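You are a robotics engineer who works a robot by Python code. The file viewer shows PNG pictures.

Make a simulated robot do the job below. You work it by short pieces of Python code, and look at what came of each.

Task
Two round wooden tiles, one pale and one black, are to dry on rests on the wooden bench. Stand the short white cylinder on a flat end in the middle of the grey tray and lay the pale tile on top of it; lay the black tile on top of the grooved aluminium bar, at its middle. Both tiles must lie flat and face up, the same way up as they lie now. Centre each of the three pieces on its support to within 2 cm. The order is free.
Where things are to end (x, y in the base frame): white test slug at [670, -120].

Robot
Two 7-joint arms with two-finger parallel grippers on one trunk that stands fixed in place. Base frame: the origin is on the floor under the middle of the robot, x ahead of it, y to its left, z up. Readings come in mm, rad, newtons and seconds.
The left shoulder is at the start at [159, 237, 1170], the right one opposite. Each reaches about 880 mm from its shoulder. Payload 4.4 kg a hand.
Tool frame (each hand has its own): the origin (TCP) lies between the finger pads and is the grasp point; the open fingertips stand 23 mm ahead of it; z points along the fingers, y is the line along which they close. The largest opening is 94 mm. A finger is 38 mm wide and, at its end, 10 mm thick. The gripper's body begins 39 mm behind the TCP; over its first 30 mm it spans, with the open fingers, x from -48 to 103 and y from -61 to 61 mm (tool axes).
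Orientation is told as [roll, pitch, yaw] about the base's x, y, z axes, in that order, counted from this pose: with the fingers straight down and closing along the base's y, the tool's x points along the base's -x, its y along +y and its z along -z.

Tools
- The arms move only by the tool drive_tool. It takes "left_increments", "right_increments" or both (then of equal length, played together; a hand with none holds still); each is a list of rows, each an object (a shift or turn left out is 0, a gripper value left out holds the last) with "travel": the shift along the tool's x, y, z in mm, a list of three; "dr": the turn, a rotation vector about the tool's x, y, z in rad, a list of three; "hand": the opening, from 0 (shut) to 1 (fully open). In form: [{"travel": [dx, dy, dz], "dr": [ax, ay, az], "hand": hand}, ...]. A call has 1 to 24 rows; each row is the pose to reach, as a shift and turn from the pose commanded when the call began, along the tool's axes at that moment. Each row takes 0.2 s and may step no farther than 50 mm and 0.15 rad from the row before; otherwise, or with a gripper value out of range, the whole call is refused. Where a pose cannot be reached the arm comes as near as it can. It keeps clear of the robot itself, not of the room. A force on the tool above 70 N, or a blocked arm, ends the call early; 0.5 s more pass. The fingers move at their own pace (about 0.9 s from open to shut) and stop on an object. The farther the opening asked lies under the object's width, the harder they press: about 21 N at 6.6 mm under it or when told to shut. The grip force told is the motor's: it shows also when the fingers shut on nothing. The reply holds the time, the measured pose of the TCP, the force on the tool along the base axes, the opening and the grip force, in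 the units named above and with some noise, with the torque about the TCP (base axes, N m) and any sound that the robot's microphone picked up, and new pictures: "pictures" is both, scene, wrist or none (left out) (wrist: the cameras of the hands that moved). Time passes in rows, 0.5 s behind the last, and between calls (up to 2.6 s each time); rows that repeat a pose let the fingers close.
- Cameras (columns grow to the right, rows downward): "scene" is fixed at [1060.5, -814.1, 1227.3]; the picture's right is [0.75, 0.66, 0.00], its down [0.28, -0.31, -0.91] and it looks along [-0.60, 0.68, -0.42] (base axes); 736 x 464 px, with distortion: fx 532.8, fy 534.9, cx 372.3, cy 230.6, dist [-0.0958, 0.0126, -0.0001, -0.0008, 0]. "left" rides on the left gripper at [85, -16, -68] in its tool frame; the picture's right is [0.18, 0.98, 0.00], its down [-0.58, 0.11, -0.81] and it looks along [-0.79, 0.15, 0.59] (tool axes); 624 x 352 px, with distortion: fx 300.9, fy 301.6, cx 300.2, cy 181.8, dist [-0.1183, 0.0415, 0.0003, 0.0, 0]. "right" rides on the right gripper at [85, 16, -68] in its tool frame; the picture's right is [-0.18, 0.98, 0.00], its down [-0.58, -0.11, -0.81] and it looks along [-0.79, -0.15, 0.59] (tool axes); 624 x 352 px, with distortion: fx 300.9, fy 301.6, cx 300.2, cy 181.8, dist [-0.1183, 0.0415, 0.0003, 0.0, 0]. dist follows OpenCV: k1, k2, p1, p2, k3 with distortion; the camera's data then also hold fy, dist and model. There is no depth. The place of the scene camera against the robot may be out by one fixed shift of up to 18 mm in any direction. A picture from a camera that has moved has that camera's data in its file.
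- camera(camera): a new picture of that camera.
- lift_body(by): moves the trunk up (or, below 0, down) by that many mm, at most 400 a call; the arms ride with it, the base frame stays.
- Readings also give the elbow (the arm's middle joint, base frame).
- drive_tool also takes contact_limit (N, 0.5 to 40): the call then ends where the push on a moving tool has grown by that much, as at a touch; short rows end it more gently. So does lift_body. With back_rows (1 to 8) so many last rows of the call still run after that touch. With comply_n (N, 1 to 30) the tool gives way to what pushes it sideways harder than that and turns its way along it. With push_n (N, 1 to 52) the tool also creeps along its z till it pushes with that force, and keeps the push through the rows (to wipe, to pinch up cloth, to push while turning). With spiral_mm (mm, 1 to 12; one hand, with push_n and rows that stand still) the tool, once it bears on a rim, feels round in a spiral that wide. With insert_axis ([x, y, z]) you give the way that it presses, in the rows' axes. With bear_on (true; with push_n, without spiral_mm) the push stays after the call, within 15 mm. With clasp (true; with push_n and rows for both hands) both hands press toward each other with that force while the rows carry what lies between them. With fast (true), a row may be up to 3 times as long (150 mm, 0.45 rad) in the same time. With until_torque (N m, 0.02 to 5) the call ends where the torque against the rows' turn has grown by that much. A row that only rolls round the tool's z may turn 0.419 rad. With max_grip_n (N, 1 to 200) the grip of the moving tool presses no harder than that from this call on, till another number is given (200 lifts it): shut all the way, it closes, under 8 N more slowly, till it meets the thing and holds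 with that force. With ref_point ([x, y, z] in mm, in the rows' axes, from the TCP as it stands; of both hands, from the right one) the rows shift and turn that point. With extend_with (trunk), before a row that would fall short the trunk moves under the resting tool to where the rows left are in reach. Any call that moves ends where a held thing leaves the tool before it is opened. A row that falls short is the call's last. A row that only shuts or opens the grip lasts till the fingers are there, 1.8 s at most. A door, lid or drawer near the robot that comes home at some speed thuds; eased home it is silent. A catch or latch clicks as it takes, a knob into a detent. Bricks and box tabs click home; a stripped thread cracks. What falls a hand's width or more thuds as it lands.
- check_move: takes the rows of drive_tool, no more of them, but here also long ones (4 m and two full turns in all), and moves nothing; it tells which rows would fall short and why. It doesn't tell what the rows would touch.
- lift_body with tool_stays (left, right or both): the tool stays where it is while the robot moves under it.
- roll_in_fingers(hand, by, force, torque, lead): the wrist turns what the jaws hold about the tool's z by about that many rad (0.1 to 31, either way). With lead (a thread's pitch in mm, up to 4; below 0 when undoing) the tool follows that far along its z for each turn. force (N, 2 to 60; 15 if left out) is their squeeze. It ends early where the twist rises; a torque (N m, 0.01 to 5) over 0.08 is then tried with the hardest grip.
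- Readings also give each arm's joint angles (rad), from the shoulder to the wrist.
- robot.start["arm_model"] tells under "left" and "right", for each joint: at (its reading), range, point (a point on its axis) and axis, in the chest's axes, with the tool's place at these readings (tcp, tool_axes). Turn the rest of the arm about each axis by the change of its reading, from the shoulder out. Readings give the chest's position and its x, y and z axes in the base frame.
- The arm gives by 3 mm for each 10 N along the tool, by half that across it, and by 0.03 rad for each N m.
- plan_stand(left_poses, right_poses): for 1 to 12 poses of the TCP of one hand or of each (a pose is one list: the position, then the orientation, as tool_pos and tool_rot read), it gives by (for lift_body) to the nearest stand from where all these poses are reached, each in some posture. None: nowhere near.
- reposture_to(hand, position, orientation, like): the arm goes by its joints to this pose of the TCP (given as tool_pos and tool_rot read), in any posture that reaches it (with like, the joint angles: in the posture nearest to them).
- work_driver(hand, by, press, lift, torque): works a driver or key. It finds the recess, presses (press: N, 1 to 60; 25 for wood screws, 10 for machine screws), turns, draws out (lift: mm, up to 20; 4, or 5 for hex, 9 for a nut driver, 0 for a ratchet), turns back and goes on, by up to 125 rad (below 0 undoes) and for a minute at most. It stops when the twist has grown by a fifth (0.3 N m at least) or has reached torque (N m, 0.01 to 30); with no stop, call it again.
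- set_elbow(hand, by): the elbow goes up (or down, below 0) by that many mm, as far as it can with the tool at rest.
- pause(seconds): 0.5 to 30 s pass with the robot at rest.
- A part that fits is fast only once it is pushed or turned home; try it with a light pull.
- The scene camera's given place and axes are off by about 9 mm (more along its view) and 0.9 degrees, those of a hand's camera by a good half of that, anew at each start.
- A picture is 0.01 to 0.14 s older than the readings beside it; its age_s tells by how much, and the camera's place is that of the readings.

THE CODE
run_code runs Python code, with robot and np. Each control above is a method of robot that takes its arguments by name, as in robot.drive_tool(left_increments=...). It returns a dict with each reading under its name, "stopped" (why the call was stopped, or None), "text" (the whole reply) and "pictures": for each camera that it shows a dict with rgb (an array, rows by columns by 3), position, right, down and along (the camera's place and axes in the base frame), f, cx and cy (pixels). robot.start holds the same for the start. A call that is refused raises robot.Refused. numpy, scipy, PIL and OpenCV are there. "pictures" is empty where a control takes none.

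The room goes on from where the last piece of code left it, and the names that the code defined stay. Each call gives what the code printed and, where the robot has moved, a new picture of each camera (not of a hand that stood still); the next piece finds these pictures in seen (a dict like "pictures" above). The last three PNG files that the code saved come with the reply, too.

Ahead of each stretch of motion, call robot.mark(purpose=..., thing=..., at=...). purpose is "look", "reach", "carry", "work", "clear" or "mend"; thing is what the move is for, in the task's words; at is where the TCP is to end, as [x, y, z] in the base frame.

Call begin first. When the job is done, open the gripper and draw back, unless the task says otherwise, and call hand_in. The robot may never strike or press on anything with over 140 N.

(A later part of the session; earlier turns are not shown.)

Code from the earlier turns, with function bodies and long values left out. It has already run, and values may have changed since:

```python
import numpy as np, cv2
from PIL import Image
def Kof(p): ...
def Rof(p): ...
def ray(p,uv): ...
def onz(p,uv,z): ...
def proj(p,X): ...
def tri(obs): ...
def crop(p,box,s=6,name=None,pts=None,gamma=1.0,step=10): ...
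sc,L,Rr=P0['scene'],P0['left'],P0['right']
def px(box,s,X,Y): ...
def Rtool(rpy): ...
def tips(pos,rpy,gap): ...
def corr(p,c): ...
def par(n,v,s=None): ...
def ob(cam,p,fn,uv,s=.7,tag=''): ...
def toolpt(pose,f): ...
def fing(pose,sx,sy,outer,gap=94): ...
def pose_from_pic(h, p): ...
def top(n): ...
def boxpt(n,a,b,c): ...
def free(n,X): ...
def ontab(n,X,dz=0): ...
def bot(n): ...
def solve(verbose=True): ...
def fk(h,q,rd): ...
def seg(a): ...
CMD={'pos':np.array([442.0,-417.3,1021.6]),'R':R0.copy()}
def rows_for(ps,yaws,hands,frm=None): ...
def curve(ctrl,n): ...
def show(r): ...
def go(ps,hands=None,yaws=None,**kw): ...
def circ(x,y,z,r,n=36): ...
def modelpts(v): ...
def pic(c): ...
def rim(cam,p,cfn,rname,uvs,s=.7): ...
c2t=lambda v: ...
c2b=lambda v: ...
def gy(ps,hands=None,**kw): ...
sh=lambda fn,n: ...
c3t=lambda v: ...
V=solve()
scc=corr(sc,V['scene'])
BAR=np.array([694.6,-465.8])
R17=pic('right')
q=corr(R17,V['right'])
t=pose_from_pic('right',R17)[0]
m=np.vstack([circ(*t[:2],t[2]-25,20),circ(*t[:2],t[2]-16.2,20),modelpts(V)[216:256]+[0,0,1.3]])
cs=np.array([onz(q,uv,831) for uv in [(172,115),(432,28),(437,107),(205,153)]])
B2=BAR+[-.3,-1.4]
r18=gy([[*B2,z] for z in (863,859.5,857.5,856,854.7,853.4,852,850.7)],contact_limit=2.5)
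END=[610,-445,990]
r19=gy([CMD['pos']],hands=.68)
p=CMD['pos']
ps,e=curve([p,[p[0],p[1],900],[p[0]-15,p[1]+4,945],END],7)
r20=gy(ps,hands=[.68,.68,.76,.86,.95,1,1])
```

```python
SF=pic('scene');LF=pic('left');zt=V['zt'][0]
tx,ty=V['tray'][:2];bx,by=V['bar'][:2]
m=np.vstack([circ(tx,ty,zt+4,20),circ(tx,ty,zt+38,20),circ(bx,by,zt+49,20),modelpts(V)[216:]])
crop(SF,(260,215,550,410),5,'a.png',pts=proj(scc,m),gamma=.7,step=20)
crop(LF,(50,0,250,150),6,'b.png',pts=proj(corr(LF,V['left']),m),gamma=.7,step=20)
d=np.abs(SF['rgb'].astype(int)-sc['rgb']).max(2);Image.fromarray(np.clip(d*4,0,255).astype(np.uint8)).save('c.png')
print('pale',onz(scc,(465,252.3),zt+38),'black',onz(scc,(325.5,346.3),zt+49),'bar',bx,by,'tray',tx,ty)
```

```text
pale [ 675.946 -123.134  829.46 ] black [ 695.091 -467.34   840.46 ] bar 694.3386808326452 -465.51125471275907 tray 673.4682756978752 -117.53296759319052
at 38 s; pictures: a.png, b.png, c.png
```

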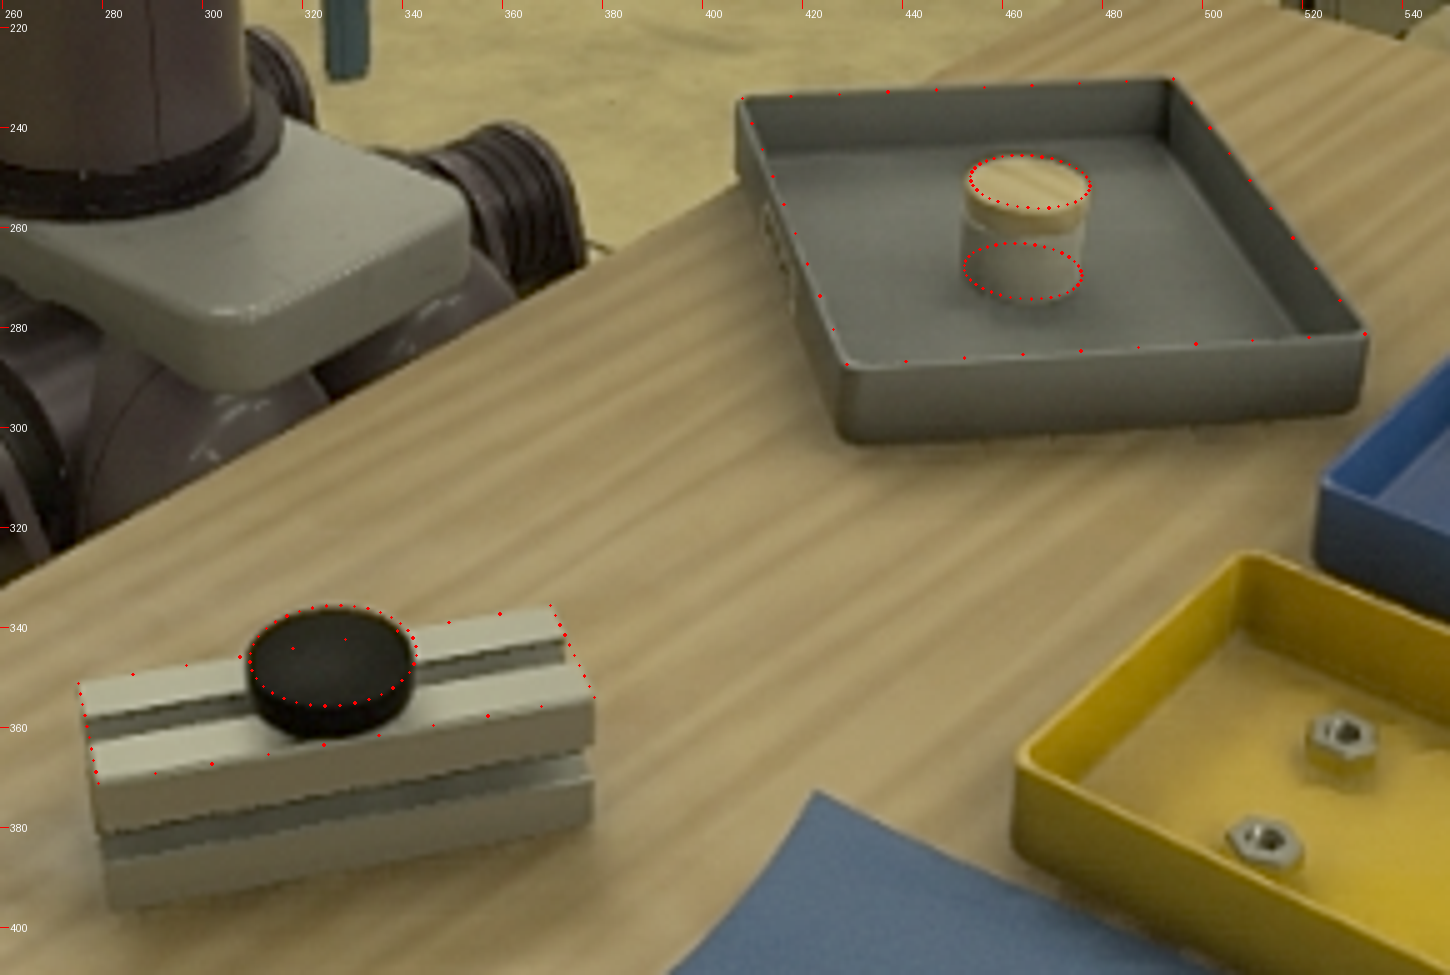

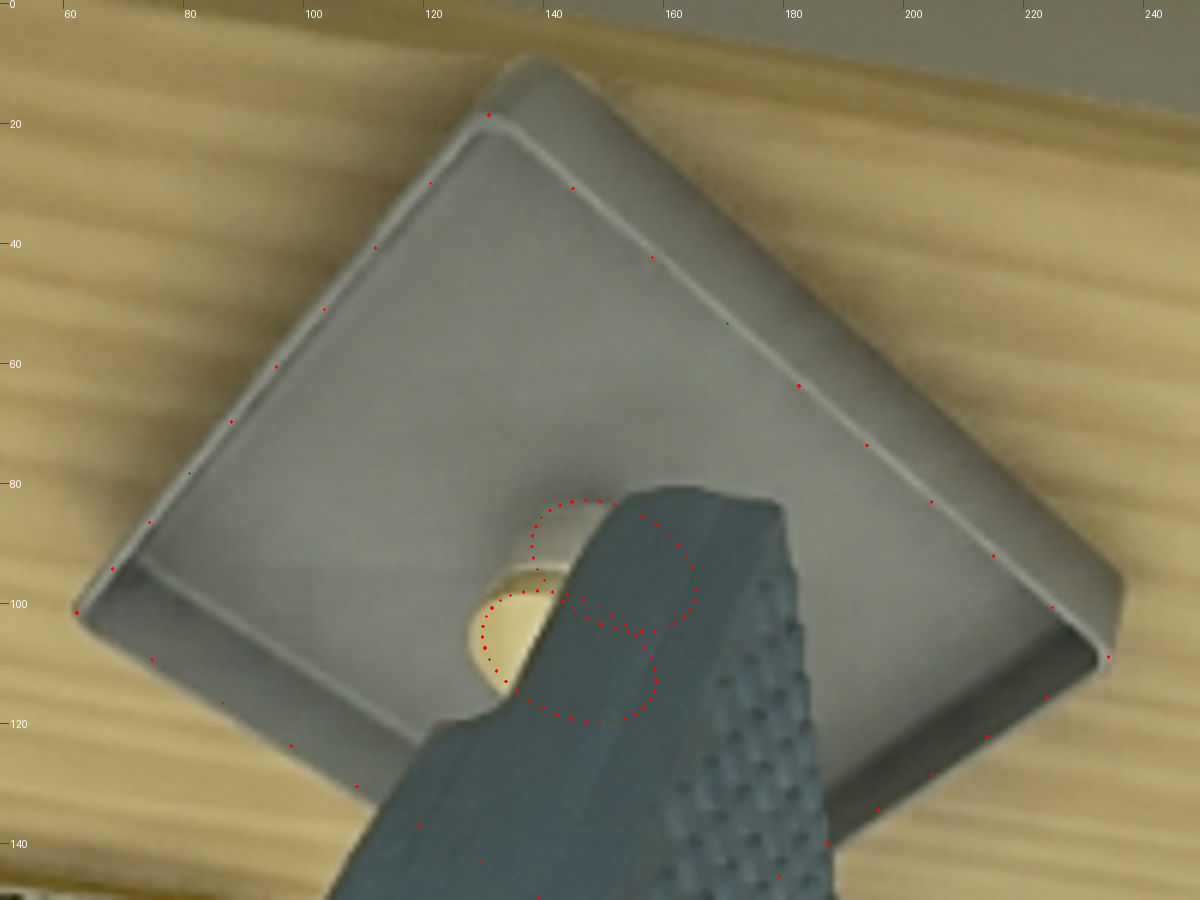

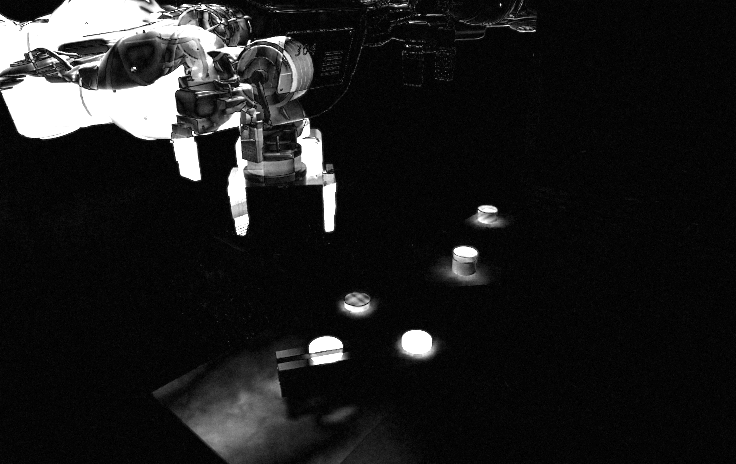

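Request:
hand_in()

```text
Handed in.
```

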